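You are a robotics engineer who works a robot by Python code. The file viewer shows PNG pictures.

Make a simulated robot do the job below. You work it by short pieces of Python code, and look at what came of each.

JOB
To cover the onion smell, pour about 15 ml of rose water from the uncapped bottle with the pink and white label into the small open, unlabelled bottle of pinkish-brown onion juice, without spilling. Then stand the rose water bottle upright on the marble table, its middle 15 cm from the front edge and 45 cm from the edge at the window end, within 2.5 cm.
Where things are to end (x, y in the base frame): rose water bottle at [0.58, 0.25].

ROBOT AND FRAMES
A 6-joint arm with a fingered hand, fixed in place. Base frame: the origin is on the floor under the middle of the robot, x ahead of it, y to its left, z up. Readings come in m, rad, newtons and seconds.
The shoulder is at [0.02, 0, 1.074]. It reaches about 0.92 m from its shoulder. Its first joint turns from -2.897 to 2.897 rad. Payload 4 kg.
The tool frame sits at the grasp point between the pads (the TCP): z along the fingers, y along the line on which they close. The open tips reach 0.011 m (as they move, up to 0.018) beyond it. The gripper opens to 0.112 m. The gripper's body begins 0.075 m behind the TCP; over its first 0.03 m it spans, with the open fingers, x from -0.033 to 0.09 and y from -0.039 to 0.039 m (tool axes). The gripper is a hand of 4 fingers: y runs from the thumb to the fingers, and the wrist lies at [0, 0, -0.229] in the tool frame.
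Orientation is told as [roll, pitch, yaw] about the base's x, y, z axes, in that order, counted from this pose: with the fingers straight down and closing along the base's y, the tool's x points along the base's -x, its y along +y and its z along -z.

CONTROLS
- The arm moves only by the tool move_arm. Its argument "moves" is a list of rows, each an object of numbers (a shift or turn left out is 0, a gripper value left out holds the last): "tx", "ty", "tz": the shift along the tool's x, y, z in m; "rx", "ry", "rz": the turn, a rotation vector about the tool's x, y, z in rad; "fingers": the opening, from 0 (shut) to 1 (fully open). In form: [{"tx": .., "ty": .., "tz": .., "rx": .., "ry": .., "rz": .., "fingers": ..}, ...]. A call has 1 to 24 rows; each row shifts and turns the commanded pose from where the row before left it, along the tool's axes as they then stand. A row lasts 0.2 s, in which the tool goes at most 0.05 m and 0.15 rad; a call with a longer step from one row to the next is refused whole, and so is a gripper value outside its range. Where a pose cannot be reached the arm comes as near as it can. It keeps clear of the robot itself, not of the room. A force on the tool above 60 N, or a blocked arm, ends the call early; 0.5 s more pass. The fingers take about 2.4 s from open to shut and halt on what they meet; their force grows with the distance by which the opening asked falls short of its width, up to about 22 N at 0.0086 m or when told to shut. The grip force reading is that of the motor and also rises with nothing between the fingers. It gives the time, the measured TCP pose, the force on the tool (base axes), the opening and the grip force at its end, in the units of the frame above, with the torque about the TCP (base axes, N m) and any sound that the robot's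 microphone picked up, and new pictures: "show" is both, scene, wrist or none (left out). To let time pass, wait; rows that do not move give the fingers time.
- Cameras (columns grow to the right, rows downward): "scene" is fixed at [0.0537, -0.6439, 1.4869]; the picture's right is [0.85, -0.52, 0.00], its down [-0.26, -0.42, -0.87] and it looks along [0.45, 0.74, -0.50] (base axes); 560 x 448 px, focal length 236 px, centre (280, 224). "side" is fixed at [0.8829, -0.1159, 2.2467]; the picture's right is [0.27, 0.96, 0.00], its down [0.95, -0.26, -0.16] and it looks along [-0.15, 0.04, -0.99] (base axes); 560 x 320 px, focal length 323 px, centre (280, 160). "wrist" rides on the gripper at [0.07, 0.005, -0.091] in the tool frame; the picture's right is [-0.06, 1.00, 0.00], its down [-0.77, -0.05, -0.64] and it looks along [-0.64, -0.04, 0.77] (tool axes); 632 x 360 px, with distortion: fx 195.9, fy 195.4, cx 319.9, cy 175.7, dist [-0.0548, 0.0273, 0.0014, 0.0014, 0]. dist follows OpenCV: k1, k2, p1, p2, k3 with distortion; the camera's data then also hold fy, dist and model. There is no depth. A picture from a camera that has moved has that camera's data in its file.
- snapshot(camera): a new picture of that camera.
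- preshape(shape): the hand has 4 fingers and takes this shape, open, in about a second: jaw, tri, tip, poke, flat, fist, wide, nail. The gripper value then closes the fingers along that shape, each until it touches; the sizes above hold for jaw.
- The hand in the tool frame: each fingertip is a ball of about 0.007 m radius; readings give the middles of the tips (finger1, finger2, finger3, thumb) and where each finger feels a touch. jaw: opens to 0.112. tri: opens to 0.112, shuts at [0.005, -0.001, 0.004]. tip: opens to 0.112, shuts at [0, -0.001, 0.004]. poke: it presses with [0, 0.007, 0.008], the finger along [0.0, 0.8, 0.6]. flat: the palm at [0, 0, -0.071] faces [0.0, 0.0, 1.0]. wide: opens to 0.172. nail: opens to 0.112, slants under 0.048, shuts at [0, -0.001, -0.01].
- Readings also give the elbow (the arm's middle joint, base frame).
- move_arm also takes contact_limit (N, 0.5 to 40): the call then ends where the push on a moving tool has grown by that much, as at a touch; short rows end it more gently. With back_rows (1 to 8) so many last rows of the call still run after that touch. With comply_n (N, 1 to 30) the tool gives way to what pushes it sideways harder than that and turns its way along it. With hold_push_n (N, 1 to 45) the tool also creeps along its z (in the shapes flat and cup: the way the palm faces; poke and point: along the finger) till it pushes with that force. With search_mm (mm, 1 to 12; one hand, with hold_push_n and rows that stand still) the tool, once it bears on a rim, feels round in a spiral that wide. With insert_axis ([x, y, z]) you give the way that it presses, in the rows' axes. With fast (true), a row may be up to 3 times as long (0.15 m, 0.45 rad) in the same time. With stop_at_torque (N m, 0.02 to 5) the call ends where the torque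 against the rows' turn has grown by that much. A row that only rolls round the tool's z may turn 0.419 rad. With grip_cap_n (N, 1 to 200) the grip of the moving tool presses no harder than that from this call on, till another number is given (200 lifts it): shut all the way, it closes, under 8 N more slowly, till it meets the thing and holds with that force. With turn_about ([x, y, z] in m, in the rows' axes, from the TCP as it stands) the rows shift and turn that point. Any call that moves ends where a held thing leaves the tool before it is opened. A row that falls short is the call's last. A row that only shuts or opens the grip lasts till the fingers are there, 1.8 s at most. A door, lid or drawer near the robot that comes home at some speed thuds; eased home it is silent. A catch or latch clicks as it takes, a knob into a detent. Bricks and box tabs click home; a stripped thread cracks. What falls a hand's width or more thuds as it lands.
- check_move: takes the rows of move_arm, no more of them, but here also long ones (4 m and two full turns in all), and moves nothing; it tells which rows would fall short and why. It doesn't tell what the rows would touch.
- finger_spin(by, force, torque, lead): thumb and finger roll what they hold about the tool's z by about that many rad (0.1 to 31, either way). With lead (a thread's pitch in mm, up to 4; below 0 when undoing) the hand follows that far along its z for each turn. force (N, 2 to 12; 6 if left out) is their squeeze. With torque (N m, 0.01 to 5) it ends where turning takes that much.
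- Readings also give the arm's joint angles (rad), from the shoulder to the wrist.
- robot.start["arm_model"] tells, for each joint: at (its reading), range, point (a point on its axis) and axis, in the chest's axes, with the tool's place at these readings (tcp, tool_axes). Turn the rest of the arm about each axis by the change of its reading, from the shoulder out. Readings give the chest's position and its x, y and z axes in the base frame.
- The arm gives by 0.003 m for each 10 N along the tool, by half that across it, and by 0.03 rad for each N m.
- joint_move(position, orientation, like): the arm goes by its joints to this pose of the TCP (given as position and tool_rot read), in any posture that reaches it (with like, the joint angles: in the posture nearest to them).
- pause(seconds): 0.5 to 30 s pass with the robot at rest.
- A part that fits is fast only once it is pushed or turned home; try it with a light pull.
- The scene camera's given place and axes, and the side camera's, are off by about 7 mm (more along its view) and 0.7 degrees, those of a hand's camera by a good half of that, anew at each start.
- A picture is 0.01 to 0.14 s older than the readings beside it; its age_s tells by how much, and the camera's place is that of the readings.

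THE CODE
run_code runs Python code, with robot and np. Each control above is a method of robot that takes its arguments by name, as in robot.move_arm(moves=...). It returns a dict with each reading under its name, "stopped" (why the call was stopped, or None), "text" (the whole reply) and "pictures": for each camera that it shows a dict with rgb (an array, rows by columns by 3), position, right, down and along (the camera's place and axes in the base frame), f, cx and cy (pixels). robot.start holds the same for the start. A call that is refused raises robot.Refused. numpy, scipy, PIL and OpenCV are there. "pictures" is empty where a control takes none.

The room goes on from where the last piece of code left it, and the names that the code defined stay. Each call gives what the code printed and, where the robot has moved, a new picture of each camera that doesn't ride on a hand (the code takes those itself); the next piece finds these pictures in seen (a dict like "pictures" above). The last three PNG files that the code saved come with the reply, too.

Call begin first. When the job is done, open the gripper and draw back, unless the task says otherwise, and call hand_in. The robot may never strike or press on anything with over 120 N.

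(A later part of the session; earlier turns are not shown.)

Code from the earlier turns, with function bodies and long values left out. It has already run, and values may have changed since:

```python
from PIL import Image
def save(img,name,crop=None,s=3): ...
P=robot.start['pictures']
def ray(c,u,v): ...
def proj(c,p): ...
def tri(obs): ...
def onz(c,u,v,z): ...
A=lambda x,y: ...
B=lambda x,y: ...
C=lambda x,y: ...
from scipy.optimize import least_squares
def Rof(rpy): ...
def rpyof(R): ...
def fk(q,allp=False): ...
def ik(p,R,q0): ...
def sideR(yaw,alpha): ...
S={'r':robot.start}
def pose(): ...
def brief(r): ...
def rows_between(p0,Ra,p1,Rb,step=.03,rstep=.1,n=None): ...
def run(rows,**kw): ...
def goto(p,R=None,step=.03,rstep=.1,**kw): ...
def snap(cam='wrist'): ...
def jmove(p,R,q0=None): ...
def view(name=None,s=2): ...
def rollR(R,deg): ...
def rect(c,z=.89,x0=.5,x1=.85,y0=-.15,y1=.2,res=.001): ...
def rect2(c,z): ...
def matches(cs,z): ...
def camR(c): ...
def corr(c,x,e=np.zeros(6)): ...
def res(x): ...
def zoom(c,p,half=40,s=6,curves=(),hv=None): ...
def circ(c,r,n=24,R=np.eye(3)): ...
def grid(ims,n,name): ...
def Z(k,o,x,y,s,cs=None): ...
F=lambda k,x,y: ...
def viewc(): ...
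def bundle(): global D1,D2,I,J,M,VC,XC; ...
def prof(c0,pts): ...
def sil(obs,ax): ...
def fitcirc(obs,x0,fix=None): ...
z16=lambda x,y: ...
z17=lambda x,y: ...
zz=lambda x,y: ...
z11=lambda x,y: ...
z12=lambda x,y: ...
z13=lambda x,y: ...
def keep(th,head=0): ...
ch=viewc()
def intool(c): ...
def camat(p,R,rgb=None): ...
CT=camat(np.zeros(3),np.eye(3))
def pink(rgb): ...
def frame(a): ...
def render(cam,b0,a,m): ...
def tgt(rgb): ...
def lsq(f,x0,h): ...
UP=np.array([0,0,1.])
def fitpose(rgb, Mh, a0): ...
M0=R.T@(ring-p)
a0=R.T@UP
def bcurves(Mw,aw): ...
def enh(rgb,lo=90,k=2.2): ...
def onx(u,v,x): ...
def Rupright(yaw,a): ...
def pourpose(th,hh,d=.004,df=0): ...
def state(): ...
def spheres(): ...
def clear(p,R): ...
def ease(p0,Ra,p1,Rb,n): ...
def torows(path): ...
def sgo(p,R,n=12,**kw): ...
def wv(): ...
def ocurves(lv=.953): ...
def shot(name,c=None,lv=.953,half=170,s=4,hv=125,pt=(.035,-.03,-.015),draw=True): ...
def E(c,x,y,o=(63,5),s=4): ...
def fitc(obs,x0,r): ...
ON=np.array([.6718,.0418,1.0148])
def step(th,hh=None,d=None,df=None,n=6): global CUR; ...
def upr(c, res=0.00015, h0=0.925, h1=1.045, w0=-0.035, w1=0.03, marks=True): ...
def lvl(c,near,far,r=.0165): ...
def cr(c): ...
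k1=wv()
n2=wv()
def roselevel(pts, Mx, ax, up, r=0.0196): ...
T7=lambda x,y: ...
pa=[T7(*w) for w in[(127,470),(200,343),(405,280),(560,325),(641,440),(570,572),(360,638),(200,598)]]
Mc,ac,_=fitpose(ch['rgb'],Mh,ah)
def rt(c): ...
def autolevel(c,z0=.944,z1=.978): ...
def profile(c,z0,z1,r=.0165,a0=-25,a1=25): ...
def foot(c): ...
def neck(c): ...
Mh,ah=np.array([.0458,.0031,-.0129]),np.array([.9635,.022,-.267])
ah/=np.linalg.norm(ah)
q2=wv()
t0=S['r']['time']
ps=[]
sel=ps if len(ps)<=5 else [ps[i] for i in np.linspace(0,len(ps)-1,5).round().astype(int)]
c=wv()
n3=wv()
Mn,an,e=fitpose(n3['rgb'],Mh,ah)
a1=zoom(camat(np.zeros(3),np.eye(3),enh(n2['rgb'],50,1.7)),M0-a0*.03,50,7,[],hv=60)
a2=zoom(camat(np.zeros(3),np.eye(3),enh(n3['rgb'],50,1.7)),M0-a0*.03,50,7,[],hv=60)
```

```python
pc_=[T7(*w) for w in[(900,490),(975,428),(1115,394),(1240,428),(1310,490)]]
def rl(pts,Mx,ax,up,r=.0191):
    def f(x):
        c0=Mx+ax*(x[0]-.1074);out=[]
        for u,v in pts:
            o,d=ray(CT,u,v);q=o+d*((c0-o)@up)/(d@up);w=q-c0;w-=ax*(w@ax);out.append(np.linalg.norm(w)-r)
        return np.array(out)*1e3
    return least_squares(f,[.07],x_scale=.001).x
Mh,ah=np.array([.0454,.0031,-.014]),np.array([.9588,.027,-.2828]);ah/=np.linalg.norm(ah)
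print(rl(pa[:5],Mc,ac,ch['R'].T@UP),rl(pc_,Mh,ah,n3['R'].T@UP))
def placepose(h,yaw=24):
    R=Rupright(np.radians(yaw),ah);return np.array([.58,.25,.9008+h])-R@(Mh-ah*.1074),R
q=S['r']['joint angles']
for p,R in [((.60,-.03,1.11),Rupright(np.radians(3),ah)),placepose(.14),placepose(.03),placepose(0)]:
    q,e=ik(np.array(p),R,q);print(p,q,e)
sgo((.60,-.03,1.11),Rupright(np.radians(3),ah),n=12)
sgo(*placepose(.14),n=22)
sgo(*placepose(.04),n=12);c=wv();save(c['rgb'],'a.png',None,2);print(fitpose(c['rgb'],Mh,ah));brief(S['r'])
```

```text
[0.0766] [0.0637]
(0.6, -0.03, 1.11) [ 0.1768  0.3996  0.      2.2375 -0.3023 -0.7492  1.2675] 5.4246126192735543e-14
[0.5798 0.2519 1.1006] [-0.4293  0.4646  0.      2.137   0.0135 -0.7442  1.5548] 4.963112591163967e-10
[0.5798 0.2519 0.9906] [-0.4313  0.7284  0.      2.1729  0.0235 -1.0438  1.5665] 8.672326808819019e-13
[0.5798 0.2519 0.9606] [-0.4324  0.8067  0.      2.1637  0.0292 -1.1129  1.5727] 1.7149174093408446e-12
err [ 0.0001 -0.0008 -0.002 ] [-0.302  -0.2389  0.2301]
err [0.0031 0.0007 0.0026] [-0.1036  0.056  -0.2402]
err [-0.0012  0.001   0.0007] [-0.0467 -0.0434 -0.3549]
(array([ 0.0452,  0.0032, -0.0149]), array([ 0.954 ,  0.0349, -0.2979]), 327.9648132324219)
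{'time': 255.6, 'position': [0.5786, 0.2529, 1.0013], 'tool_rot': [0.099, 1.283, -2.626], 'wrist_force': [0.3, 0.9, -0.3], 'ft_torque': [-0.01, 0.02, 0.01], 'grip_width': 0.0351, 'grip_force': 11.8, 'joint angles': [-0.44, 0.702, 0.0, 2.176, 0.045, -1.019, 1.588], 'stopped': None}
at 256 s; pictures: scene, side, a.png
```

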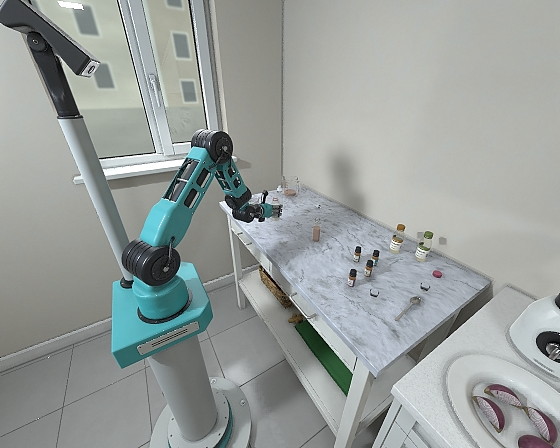

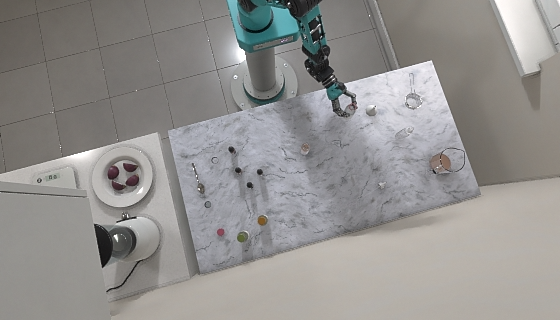

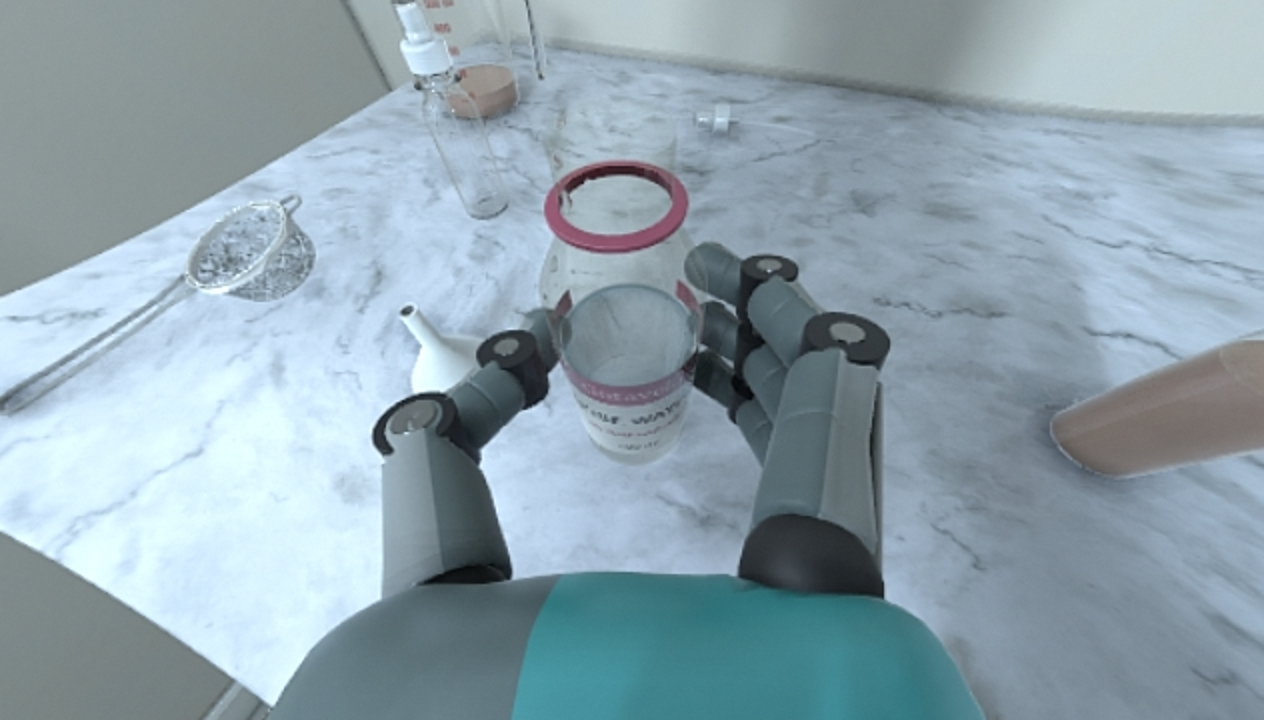

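```python
Mh,ah=np.array([.0452,.0032,-.0149]),np.array([.954,.028,-.298]);ah/=np.linalg.norm(ah)
sgo(*placepose(.007),n=8)
p,R=pose();print('bottom',p+R@(Mh-ah*.1074))
for i in range(10):
    p,R=pose()
    r=run(rows_between(p,R,p-[0,0,.0015],R,n=1)+[dict(),dict(),dict()],contact_limit=3)
    p,R=pose();f=r.get('mean force') or r['wrist_force'];print(p+R@(Mh-ah*.1074),f,r['stopped'])
    if r['stopped'] or f[2]>-.1:break
r=robot.pause(seconds=2);S['r']=r;print(r['mean force']);c=wv();print(fitpose(c['rgb'],Mh,ah));save(c['rgb'],'a.png',None,2)
```

```text
err [-0.0001 -0.      0.0004] [ 0.2199 -0.0877  0.2203]
bottom [0.58   0.2502 0.9082]
[0.5795 0.2509 0.9066] [0.21, -0.04, -0.75] None
[0.58   0.2518 0.9048] [-0.02, -0.17, -0.88] None
[0.5795 0.2501 0.9032] [-0.07, 0.26, -1.03] None
[0.5793 0.2509 0.9023] [0.03, -0.11, -0.82] None
STOP time: 262.7
position: [0.5782, 0.2517, 0.9613]
tool_rot: [0.086, 1.269, -2.627]
wrist_force: [0.8, 0.0, 0.8]
mean force: [-0.45, 0.09, 1.74]
ft_torque: [-0.02, 0.0, 0.0]
grip_width: 0.035
grip_force: 12.2
shape: jaw
fingertips: [[0.0195, 0.0248, 0.0047], [0.0, 0.0254, 0.0038], [-0.0185, 0.0249, 0.0045], [-0.0001, -0.0243, 0.0033]]
touch: [[0.0192, 0.019, 0.0031], [0.0001, 0.0209, 0.0025], [-0.0185, 0.0198, 0.0048], [0.0, -0.0196, 0.0031]]
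joint angles: [-0.424, 0.798, 0.0, 2.162, 0.0, -1.089, 1.543]
elbow: [0.2983, 0.1243, 1.32]
joints allow a turn about the tool's z of: [1.396, -4.538]
chest position: [0.0004, -0.0005, 1.0741]
chest axes: [[1.0, 0.0, 0.0], [0.0, 1.0, 0.0], [0.0, 0.0, 1.0]]
stopped in row 4: the force on the tool changed by as much as was asked; the commanded pose now lies on the row's line, as far along as the tool got
[0.5784 0.2499 0.9016] [-0.45, 0.09, 1.74] stopped in row 4: the force on the tool changed by as much as was asked; the commanded pose now lies on the row's line, as far along as the tool got
[-0.1, -0.16, 0.83]
(array([ 0.0453,  0.0032, -0.0151]), array([ 0.9534,  0.0352, -0.2998]), 222.52357482910156)
at 265 s; pictures: scene, side, a.png
```

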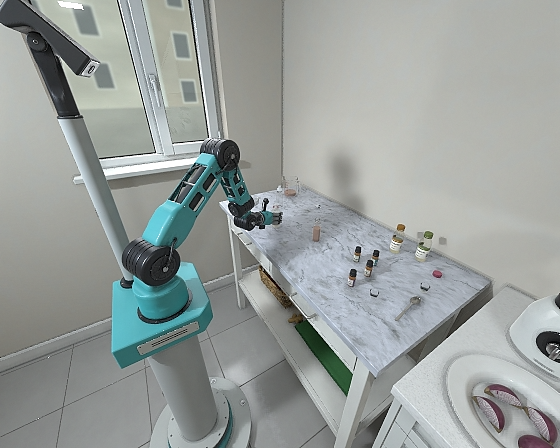

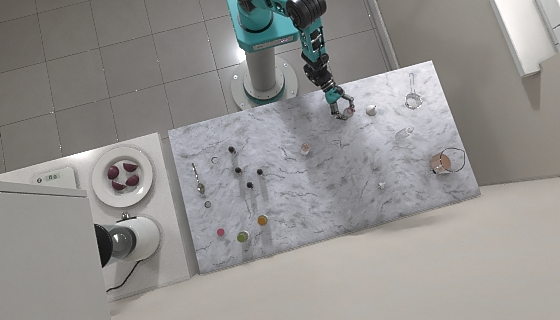

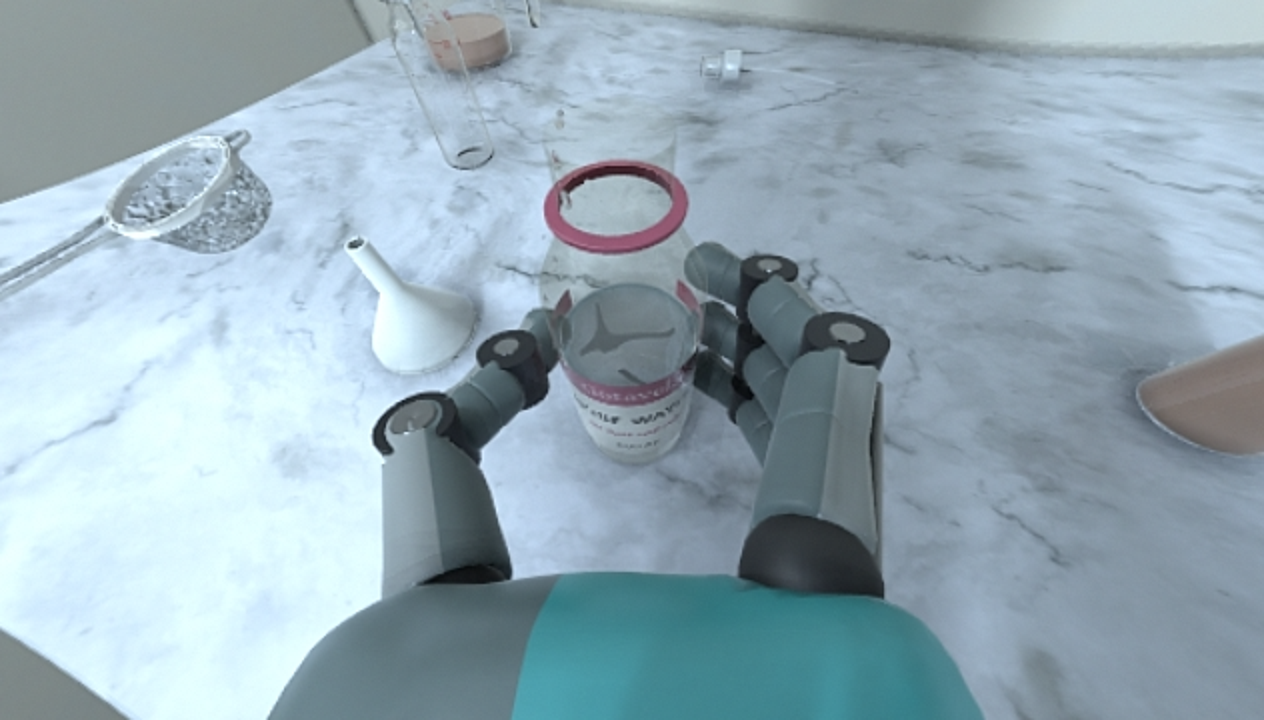

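```python
run([dict(fingers=0.0),dict()],grip_cap_n=3)
run([dict(fingers=.38),dict(fingers=.44),dict(fingers=.52),dict(fingers=.7),dict()],grip_cap_n=3)
r=robot.pause(seconds=1);S['r']=r;print(r['text']);c=wv();save(c['rgb'],'a.png',None,2)
Mn,an,e=fitpose(c['rgb'],Mh,ah);p,R=pose();print(p+R@Mn,R@an)
```

```text
time: 269.9
position: [0.5783, 0.2518, 0.9612]
tool_rot: [0.085, 1.268, -2.629]
wrist_force: [0.0, 0.6, -0.3]
mean force: [-0.17, 0.09, -0.1]
ft_torque: [0.02, -0.03, 0.02]
grip_width: 0.0768
grip_force: 0.0
shape: jaw
fingertips: [[0.0194, 0.0463, 0.0037], [0.0004, 0.0457, 0.0044], [-0.0191, 0.0461, 0.0037], [0.0005, -0.0476, 0.0029]]
joint angles: [-0.424, 0.798, 0.0, 2.162, -0.002, -1.089, 1.543]
elbow: [0.2983, 0.1243, 1.32]
chest position: [0.0004, -0.0005, 1.0741]
chest axes: [[1.0, 0.0, 0.0], [0.0, 1.0, 0.0], [0.0, 0.0, 1.0]]
[0.5778 0.25   1.0091] [-0.0034 -0.0071  1.    ]
at 270 s; pictures: scene, side, a.png
```

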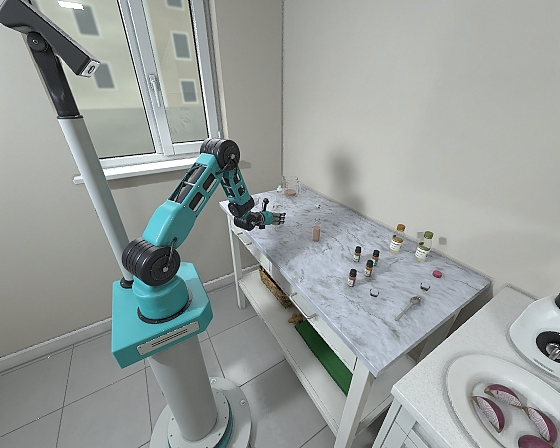

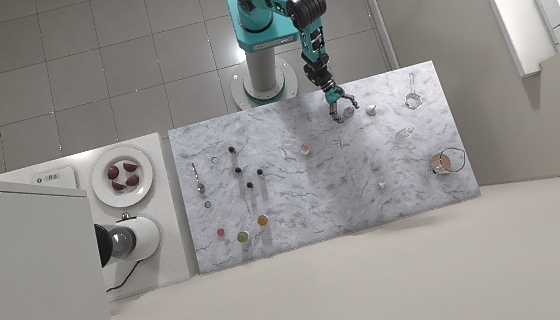

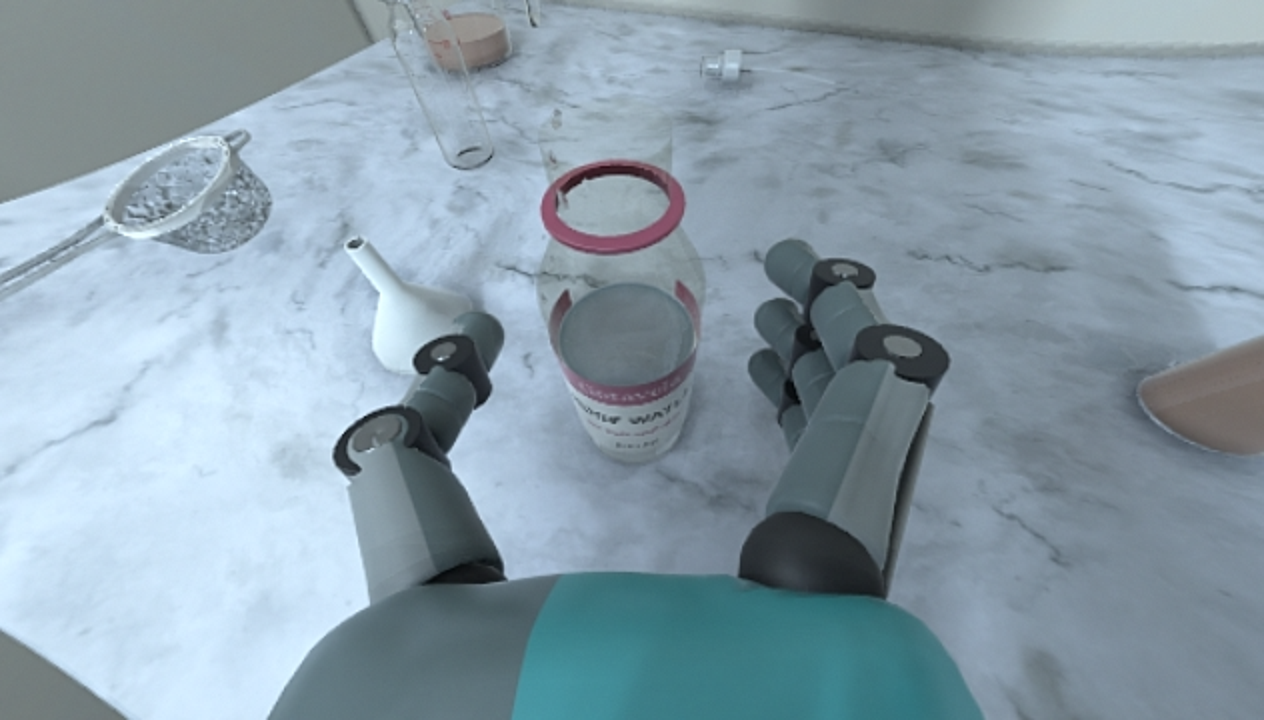

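```python
p,R=pose();back=-np.array([np.cos(np.radians(24)),np.sin(np.radians(24)),0])
sgo(p+back*.045+[0,0,.025],R,n=8)
sgo(p+back*.045+[0,0,.17],R,n=12)
run([dict(fingers=1.0)])
sgo((.62,.16,1.16),sideR(10,35),n=14);z1=wv();save(z1['rgb'],'a.png',None,2)
sgo((.74,.08,1.13),sideR(5,40),n=14);z2=wv()
Image.fromarray(zoom(z2,[*ON[:2],.92],70,7,hv=60)).save('b.png')
sgo((.52,.10,1.22),sideR(10,35),n=16);S['r']=robot.pause(seconds=1);z3=wv()
a=np.concatenate([P['side']['rgb'][50:290,160:490],snap('side')['rgb'][50:290,160:490]],1);save(a,'c.png',None,2.5)
print(onz(z1,*proj(z1,[.578,.25,1.008])[0],1.008),proj(z1,[.578,.25,1.008])*2,proj(z1,ON)*2);brief(S['r'])
```

```text
err [ 0.0011 -0.0002 -0.0003] [ 0.0414 -0.1082 -0.0547]
err [0.0001 0.0008 0.0006] [ 0.0579 -0.0331  0.224 ]
err [-0.0007 -0.0007 -0.0005] [ 0.0725 -0.224  -0.0642]
err [-0.0001 -0.0009 -0.0008] [ 0.0654  0.1013 -0.2374]
err [ 0.     -0.0009  0.0002] [-0.2036  0.0176  0.123 ]
[0.578 0.25  1.008] [[499.7137 447.0066]] [[827.5514 349.2312]]
{'time': 286.6, 'position': [0.5199, 0.0991, 1.2205], 'tool_rot': [0.006, 0.959, -2.96], 'wrist_force': [-0.1, -0.3, 0.3], 'ft_torque': [-0.02, 0.01, 0.0], 'grip_width': 0.1121, 'grip_force': 0.0, 'joint angles': [-0.223, 0.005, 0.0, 2.059, 0.044, 0.117, 1.592], 'stopped': None}
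at 287 s; pictures: scene, side, a.png, b.png, c.png
```

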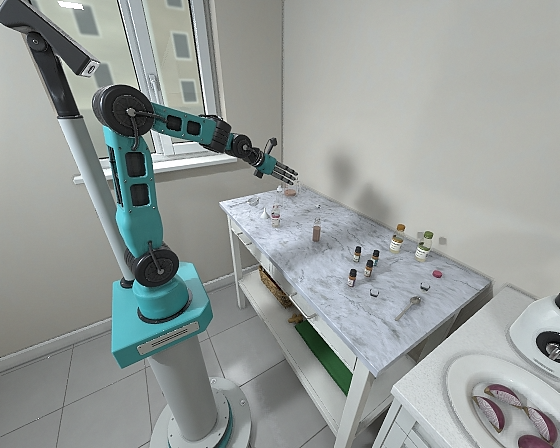

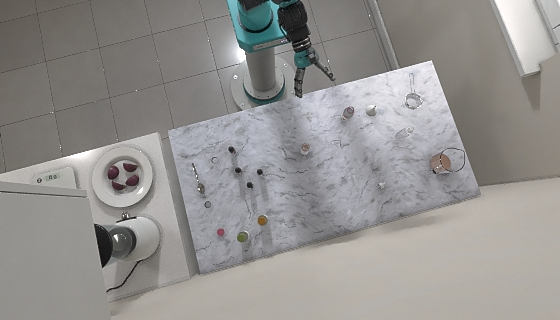

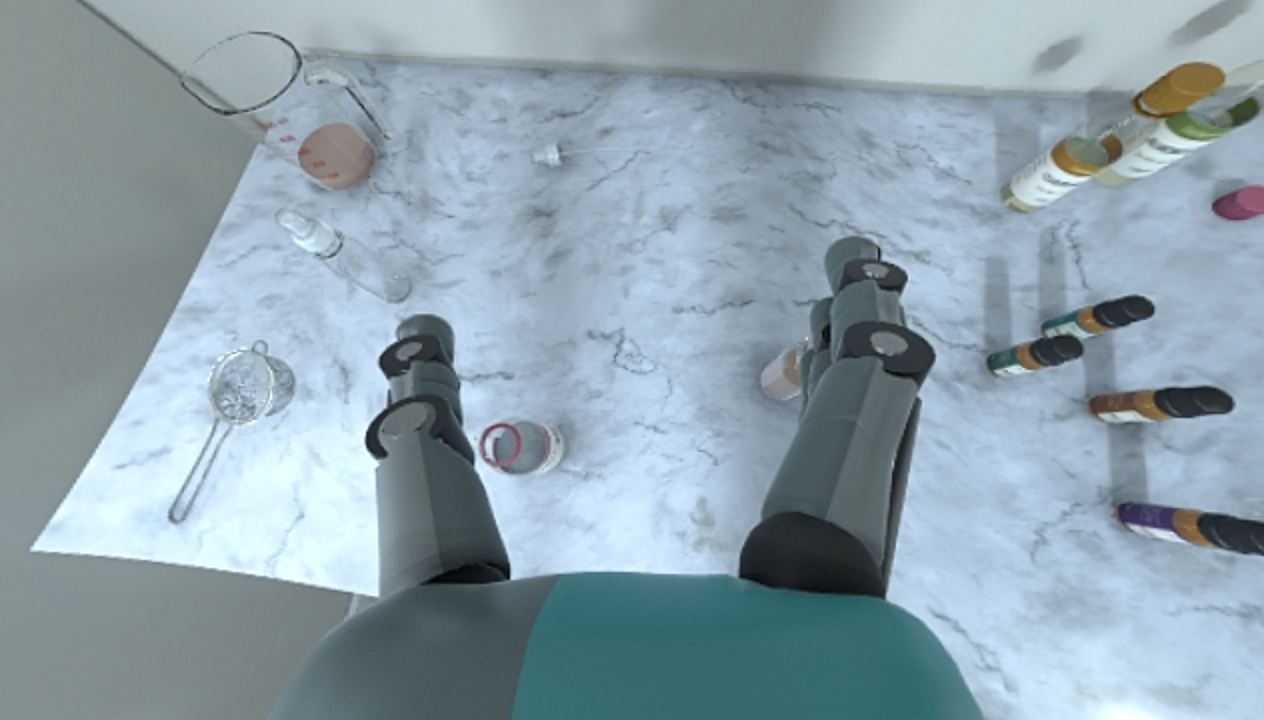

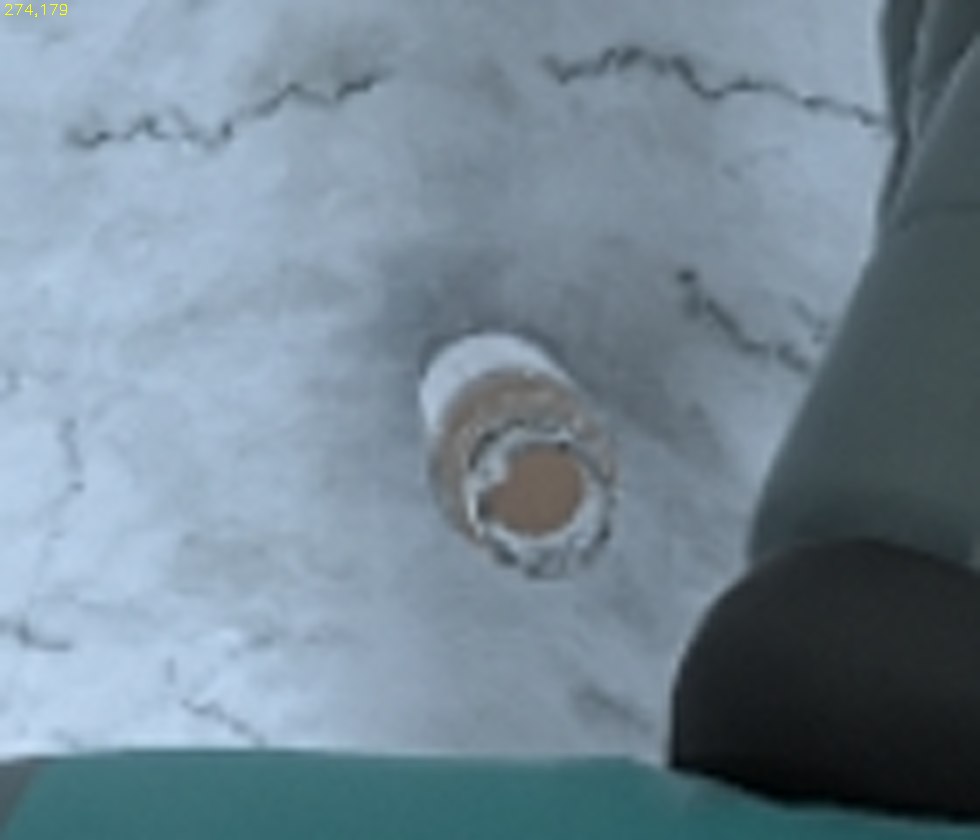

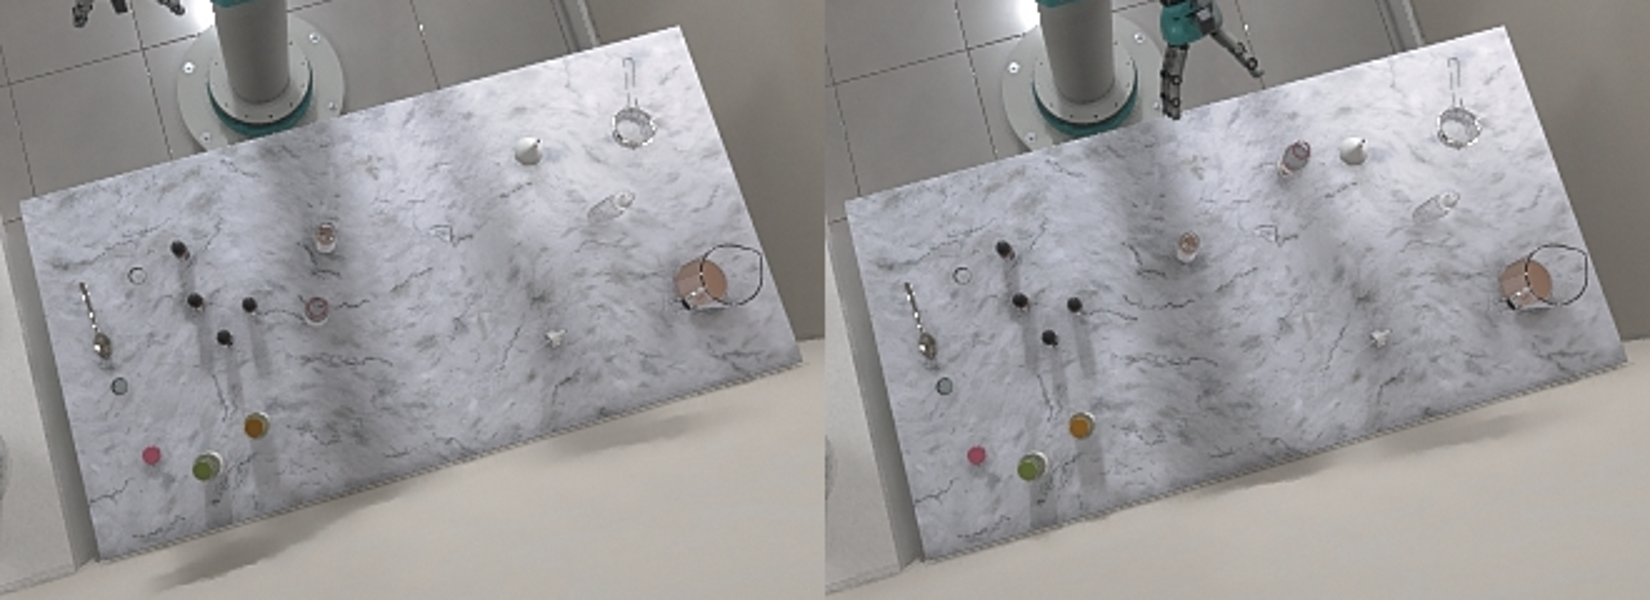

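```python
ON2=np.array([.6717,.0408])
Rg=sideR(2,10)
sgo((.59,.039,1.10),Rg,n=14)
run([dict(fingers=.6)])
sgo((.61,.039,.975),Rg,n=14)
pg=np.array([*ON2,.952])-.003*Rg[:,2]+.0005*Rg[:,1]
sgo(pg-.03*Rg[:,2],Rg,n=8);c=wv()
Image.fromarray(zoom(c,[*ON2,.97],120,4,[(circ([*ON2,1.0135],.0105),(255,0,0)),(circ([*ON2,.902],.017),(0,255,0)),(circ([*ON2,.9685],.0165),(0,255,255))],hv=120)).save('a.png')
```

```text
err [-0.0008  0.0016  0.0005] [ 0.1897 -0.037   0.252 ]
err [0.     0.0009 0.0004] [-0.2016  0.2359 -0.1729]
err [ 0.0012 -0.0021 -0.0008] [ 0.1119 -0.0961  0.1444]
at 297 s; pictures: scene, side, a.png
```

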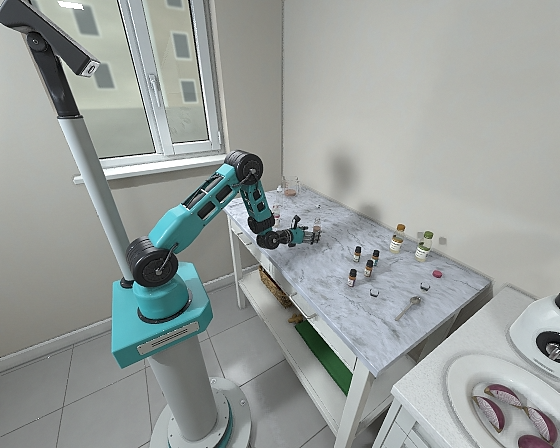

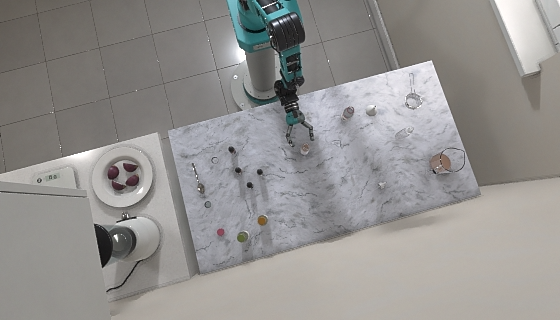

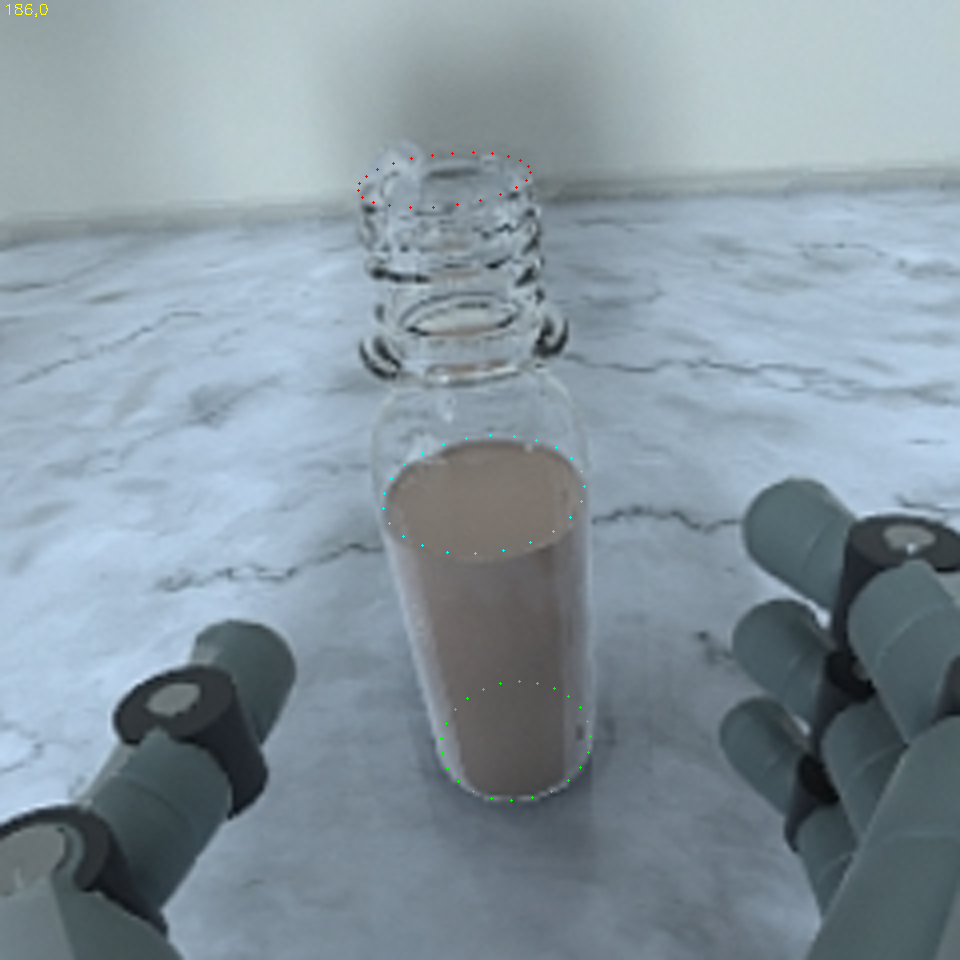

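```python
sgo(pg,Rg,n=8)
p,R=pose();print('axis in tool',R.T@(np.array([*ON2,p[2]])-p))
run([dict(fingers=.5),dict(fingers=.42),dict(fingers=.38)],grip_cap_n=5)
r=run([dict(fingers=0.0),dict(),dict()],grip_cap_n=5);print(r['text'])
c=wv();Image.fromarray(zoom(c,[*ON2,.97],120,4,[(circ([*ON2,1.0135],.0105),(255,0,0)),(circ([*ON2,.902],.017),(0,255,0))],hv=120)).save('a.png')
```

```text
err [ 0.      0.0003 -0.0001] [ 0.1836 -0.2667 -0.0332]
axis in tool [ 0.0005 -0.0002  0.0029]
time: 302.3
position: [0.6688, 0.0405, 0.9525]
tool_rot: [-0.017, 1.4, -3.122]
wrist_force: [-0.5, 0.3, 0.5]
mean force: [-0.01, 0.28, 0.09]
ft_torque: [-0.01, -0.03, 0.02]
grip_width: 0.0296
grip_force: 5.1
shape: jaw
fingertips: [[0.0188, 0.0219, 0.0045], [0.0001, 0.022, 0.0042], [-0.0194, 0.0219, 0.0051], [-0.0006, -0.0234, 0.0031]]
touch: [[0.0177, 0.0165, 0.0034], [0.0005, 0.0167, 0.0035], [-0.0188, 0.0171, 0.0047], [0.0, -0.018, 0.0024]]
joint angles: [-0.117, 0.922, 0.0, 2.033, 0.22, -1.204, 1.794]
elbow: [0.3504, 0.0384, 1.2778]
joints allow a turn about the tool's z of: [1.222, -4.887]
chest position: [0.0004, -0.0005, 1.0741]
chest axes: [[1.0, 0.0, 0.0], [0.0, 1.0, 0.0], [0.0, 0.0, 1.0]]
at 302 s; pictures: scene, side, a.png
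```

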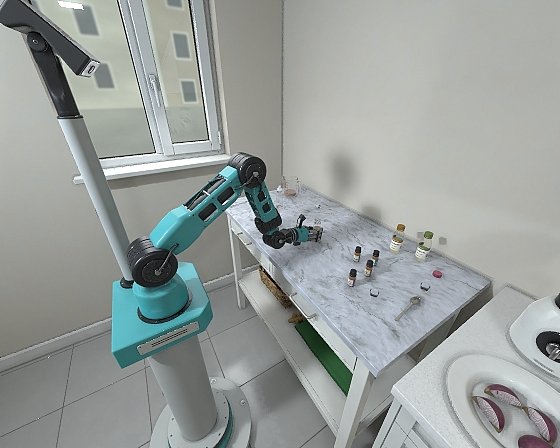

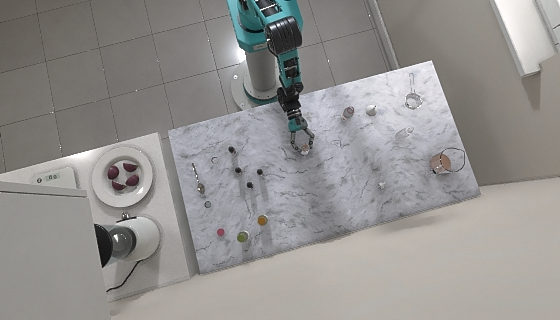

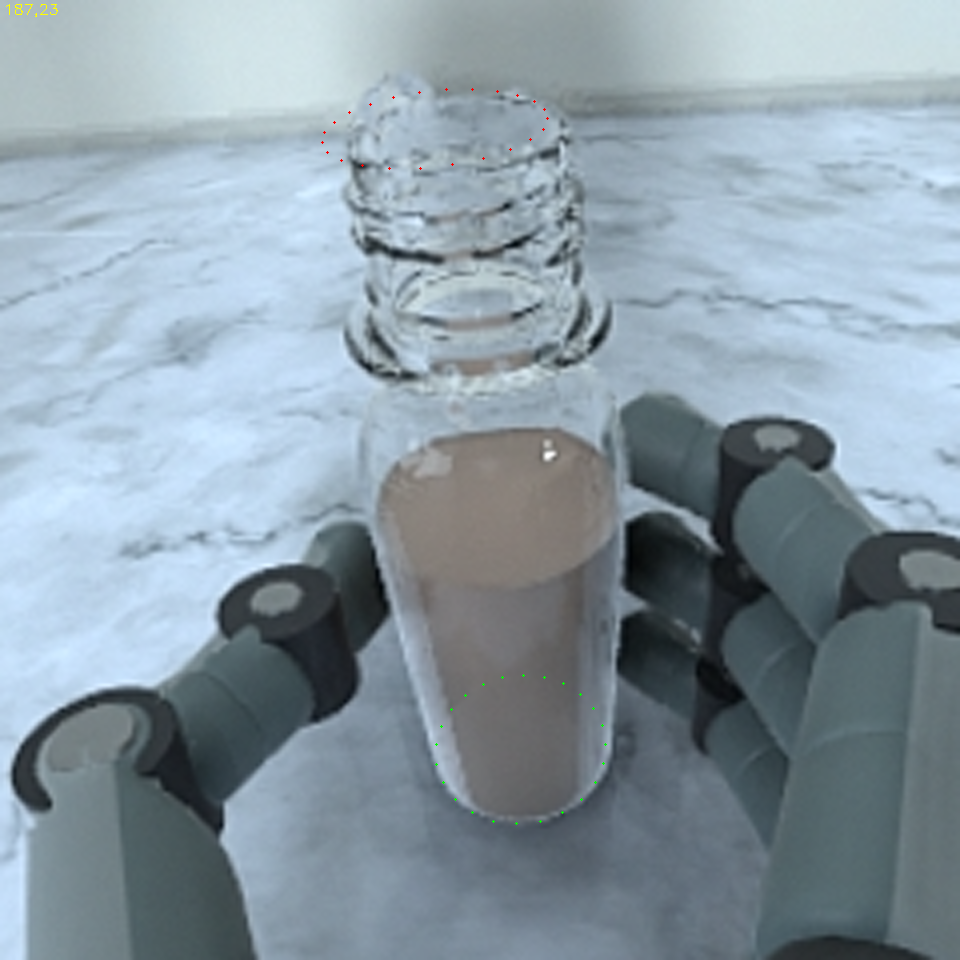

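```python
run([dict(fingers=0.0),dict()],grip_cap_n=8)
p0,R0g=pose()
sgo(p0+[0,0,.009],R0g,n=6)
dlt=np.array([-.0147,-.027,0])
sgo(p0+dlt+[0,0,.009],R0g,n=10)
sgo(p0+dlt+[0,0,.004],R0g,n=5)
for i in range(8):
    p,R=pose()
    r=run(rows_between(p,R,p-[0,0,.0012],R,n=1)+[dict(),dict(),dict()],contact_limit=3)
    p,R=pose();f=r.get('mean force') or r['wrist_force'];print(p-p0,f,r['stopped'])
    if r['stopped'] or f[2]>.1:break
r=robot.pause(seconds=2);S['r']=r;print(r['mean force'],r['touch']);ON3=ON2+(pose()[0]-p0)[:2]
c=wv();Image.fromarray(zoom(c,[*ON3,.97],120,4,[(circ([*ON3,1.0135],.0105),(255,0,0)),(circ([*ON3,.902],.017),(0,255,0))],hv=120)).save('a.png')
```

```text
err [-0.0004  0.0003  0.0013] [-0.0304  0.0567  0.0025]
err [-0.0008  0.0009  0.0001] [-0.      0.     -0.1146]
err [ 0.0011 -0.     -0.0006] [0. 0. 0.]
[-0.0144 -0.0276  0.0022] [-0.14, -0.16, -0.48] None
[-0.0148 -0.0282  0.0014] [-0.34, -0.14, -0.6] None
[-0.0138 -0.0282 -0.0001] [-0.07, 0.4, 0.91] None
[0.26, 0.28, 1.83] [[0.018, 0.0169, 0.0021], [-0.0007, 0.0166, 0.004], [-0.0195, 0.0176, 0.0035], [0.0001, -0.0178, 0.0029]]
at 313 s; pictures: scene, side, a.png
```

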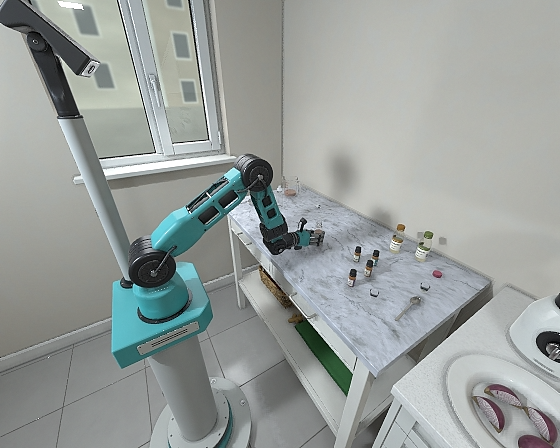

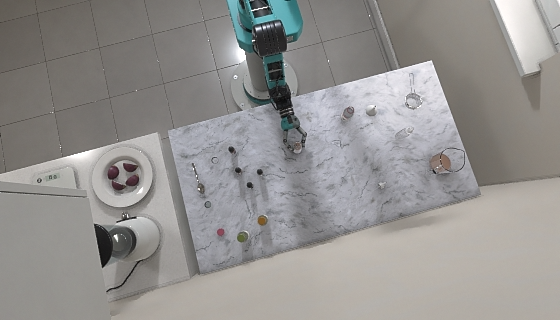

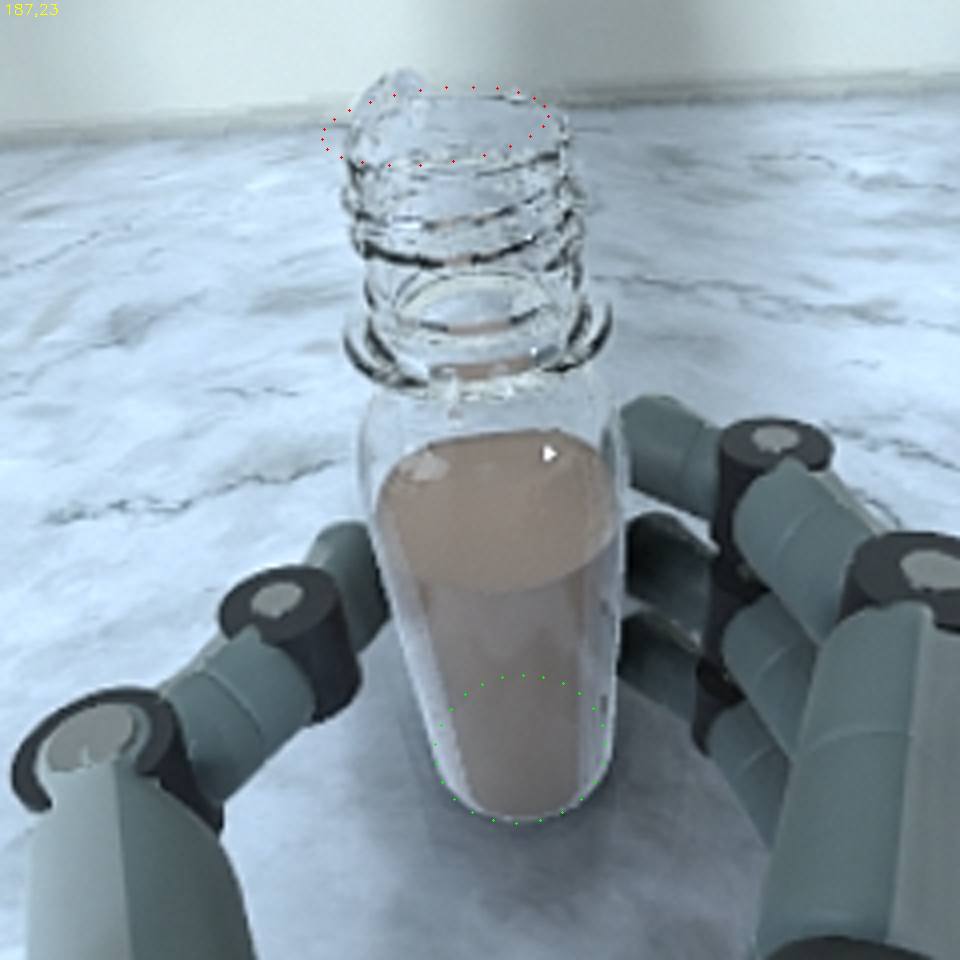

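```python
run([dict(fingers=0.0),dict()],grip_cap_n=2.5)
run([dict(fingers=.32),dict(fingers=.38),dict(fingers=.46),dict(fingers=.7),dict()],grip_cap_n=2.5)
r=robot.pause(seconds=1.5);S['r']=r;print(r['grip_width'],r.get('touch'),r['mean force'])
p,R=pose()
sgo(p+[-.05,0,.03],R,n=8);c=wv()
Image.fromarray(zoom(c,[*ON3,.96],120,4,[(circ([*ON3,1.0135],.0105),(255,0,0)),(circ([*ON3,.902],.017),(0,255,0))],hv=100)).save('a.png')
sgo(p+[-.05,0,.16],R,n=12);run([dict(fingers=1.0)],grip_cap_n=200)
sgo((.50,.11,1.20),sideR(10,30),n=16);S['r']=robot.pause(seconds=2);z3=wv();save(z3['rgb'],'b.png',None,2)
a=np.concatenate([P['side']['rgb'][50:290,160:490],snap('side')['rgb'][50:290,160:490]],1);save(a,'c.png',None,2.5)
print(ON3,np.linalg.norm(ON3-[.6423,-.0132]),proj(z3,[.578,.25,1.008])*2);brief(S['r'])
```

```text
0.0785 None [-0.18, 0.11, -0.23]
err [0.0001 0.0003 0.0011] [-0.0524  0.1708 -0.3396]
err [-0.0006  0.0013  0.0016] [-0.0473  0.3428 -0.0539]
err [ 0.0004 -0.0005 -0.0017] [ 0.1075 -0.6095  0.0034]
[0.6579 0.0127] 0.030235244335047172 [[496.6263 321.0786]]
{'time': 329.8, 'position': [0.5004, 0.1094, 1.1981], 'tool_rot': [0.0, 1.058, -2.967], 'wrist_force': [-0.1, -0.3, 0.7], 'ft_torque': [0.02, 0.0, 0.0], 'grip_width': 0.1114, 'grip_force': 0.1, 'joint angles': [-0.283, -0.016, 0.0, 2.238, 0.094, -0.131, 1.635], 'stopped': None}
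at 330 s; pictures: scene, side, a.png, b.png, c.png
```

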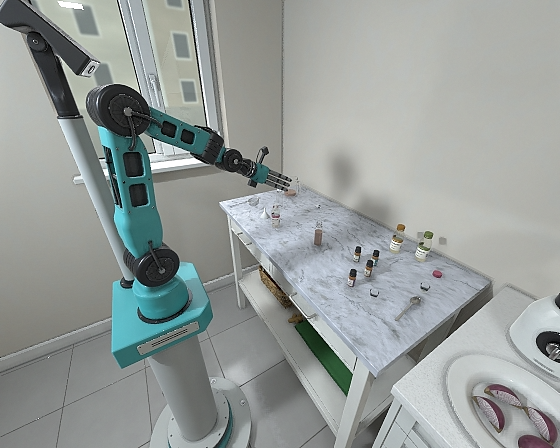

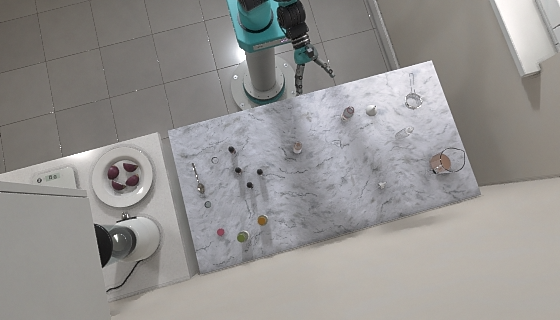

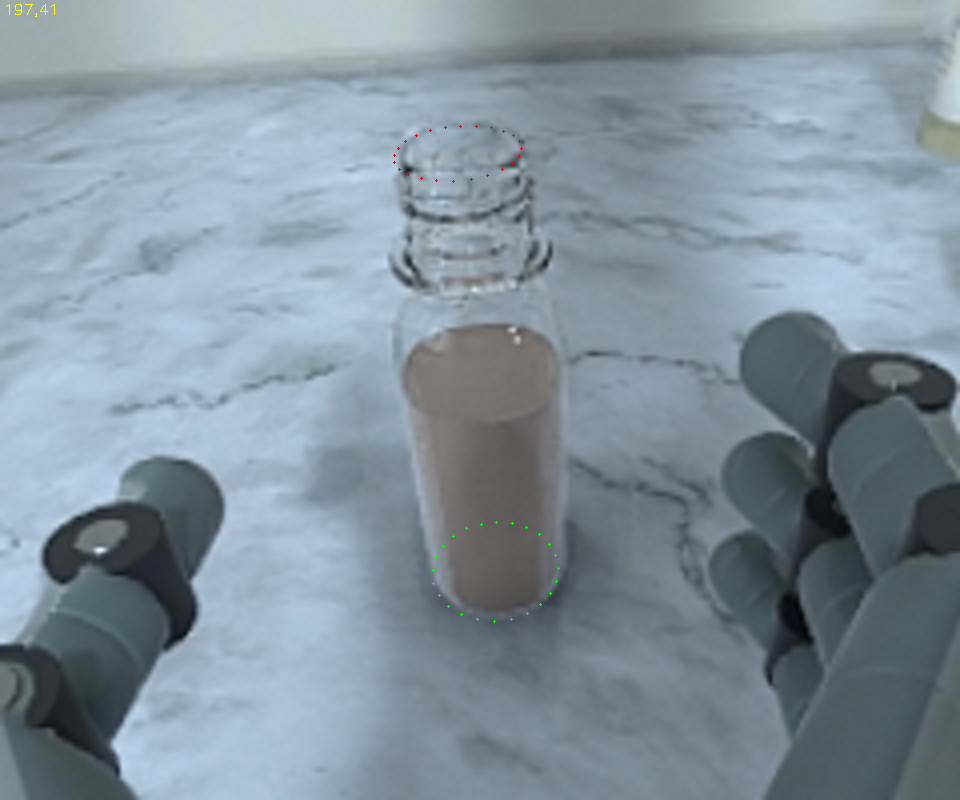

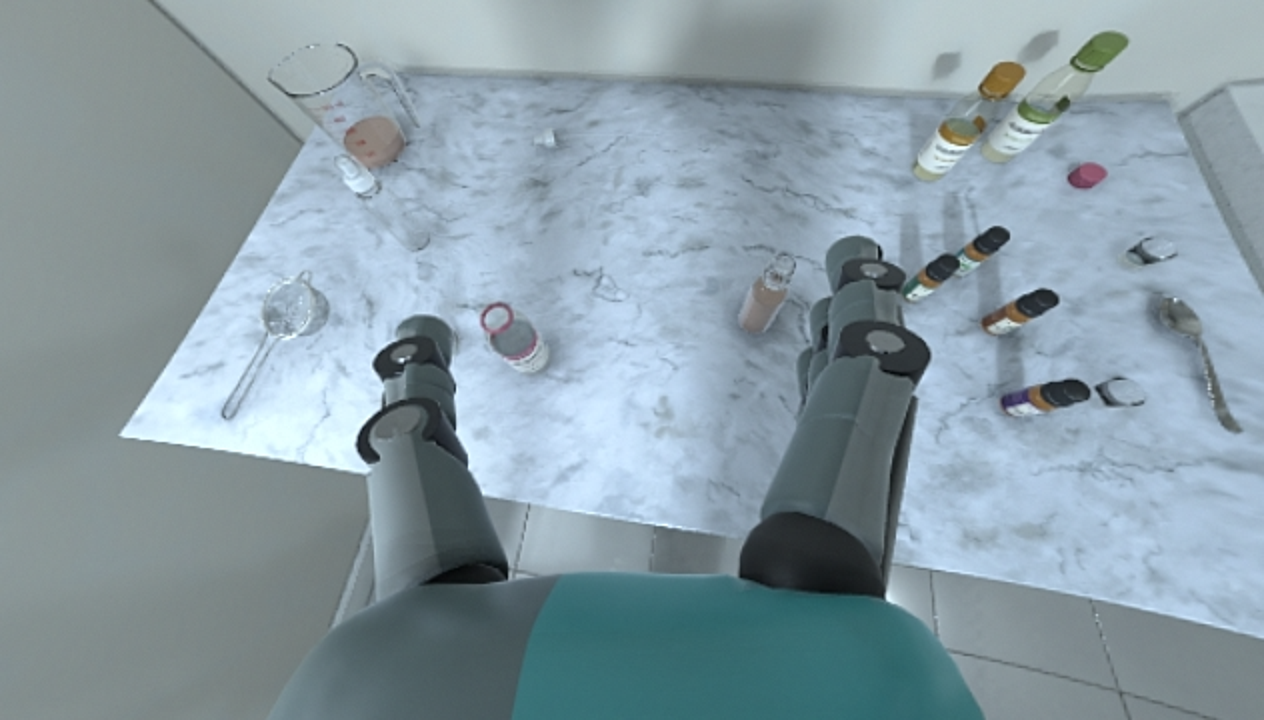

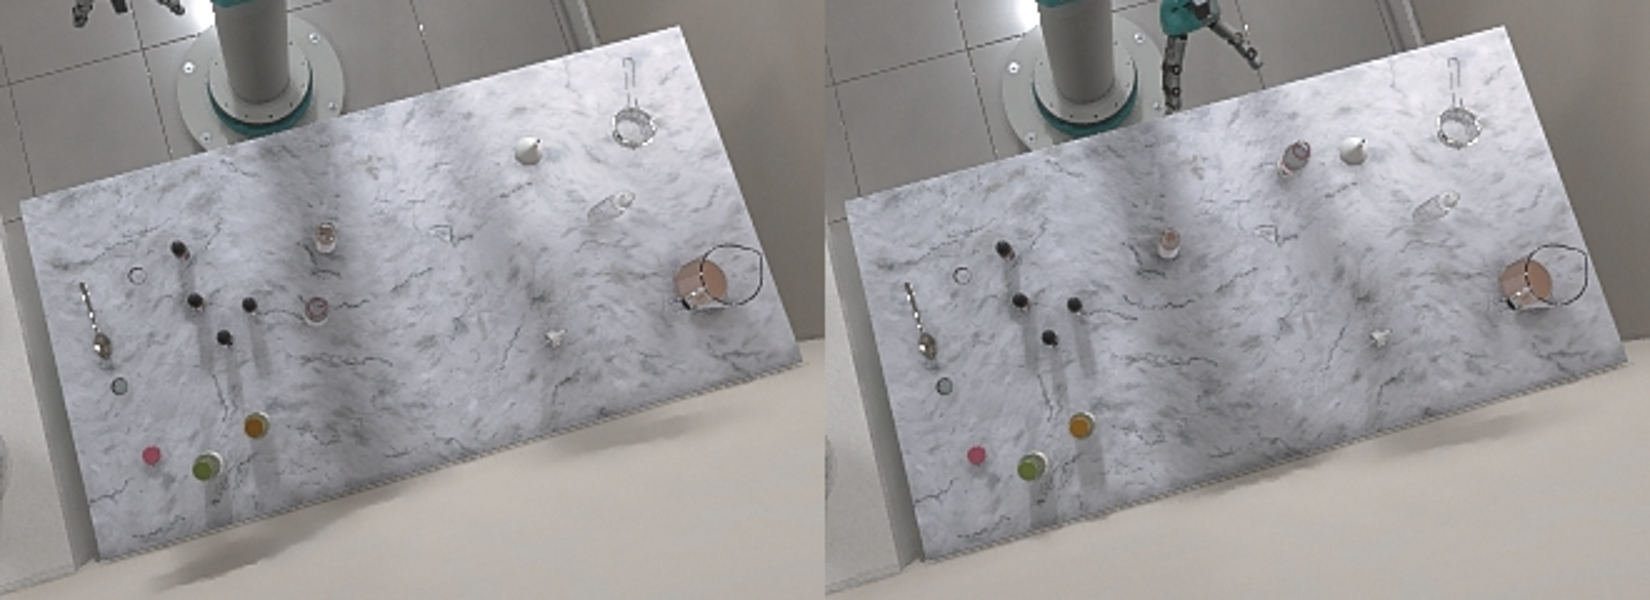

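Request:
hand_in()

```text
Handed in.
```

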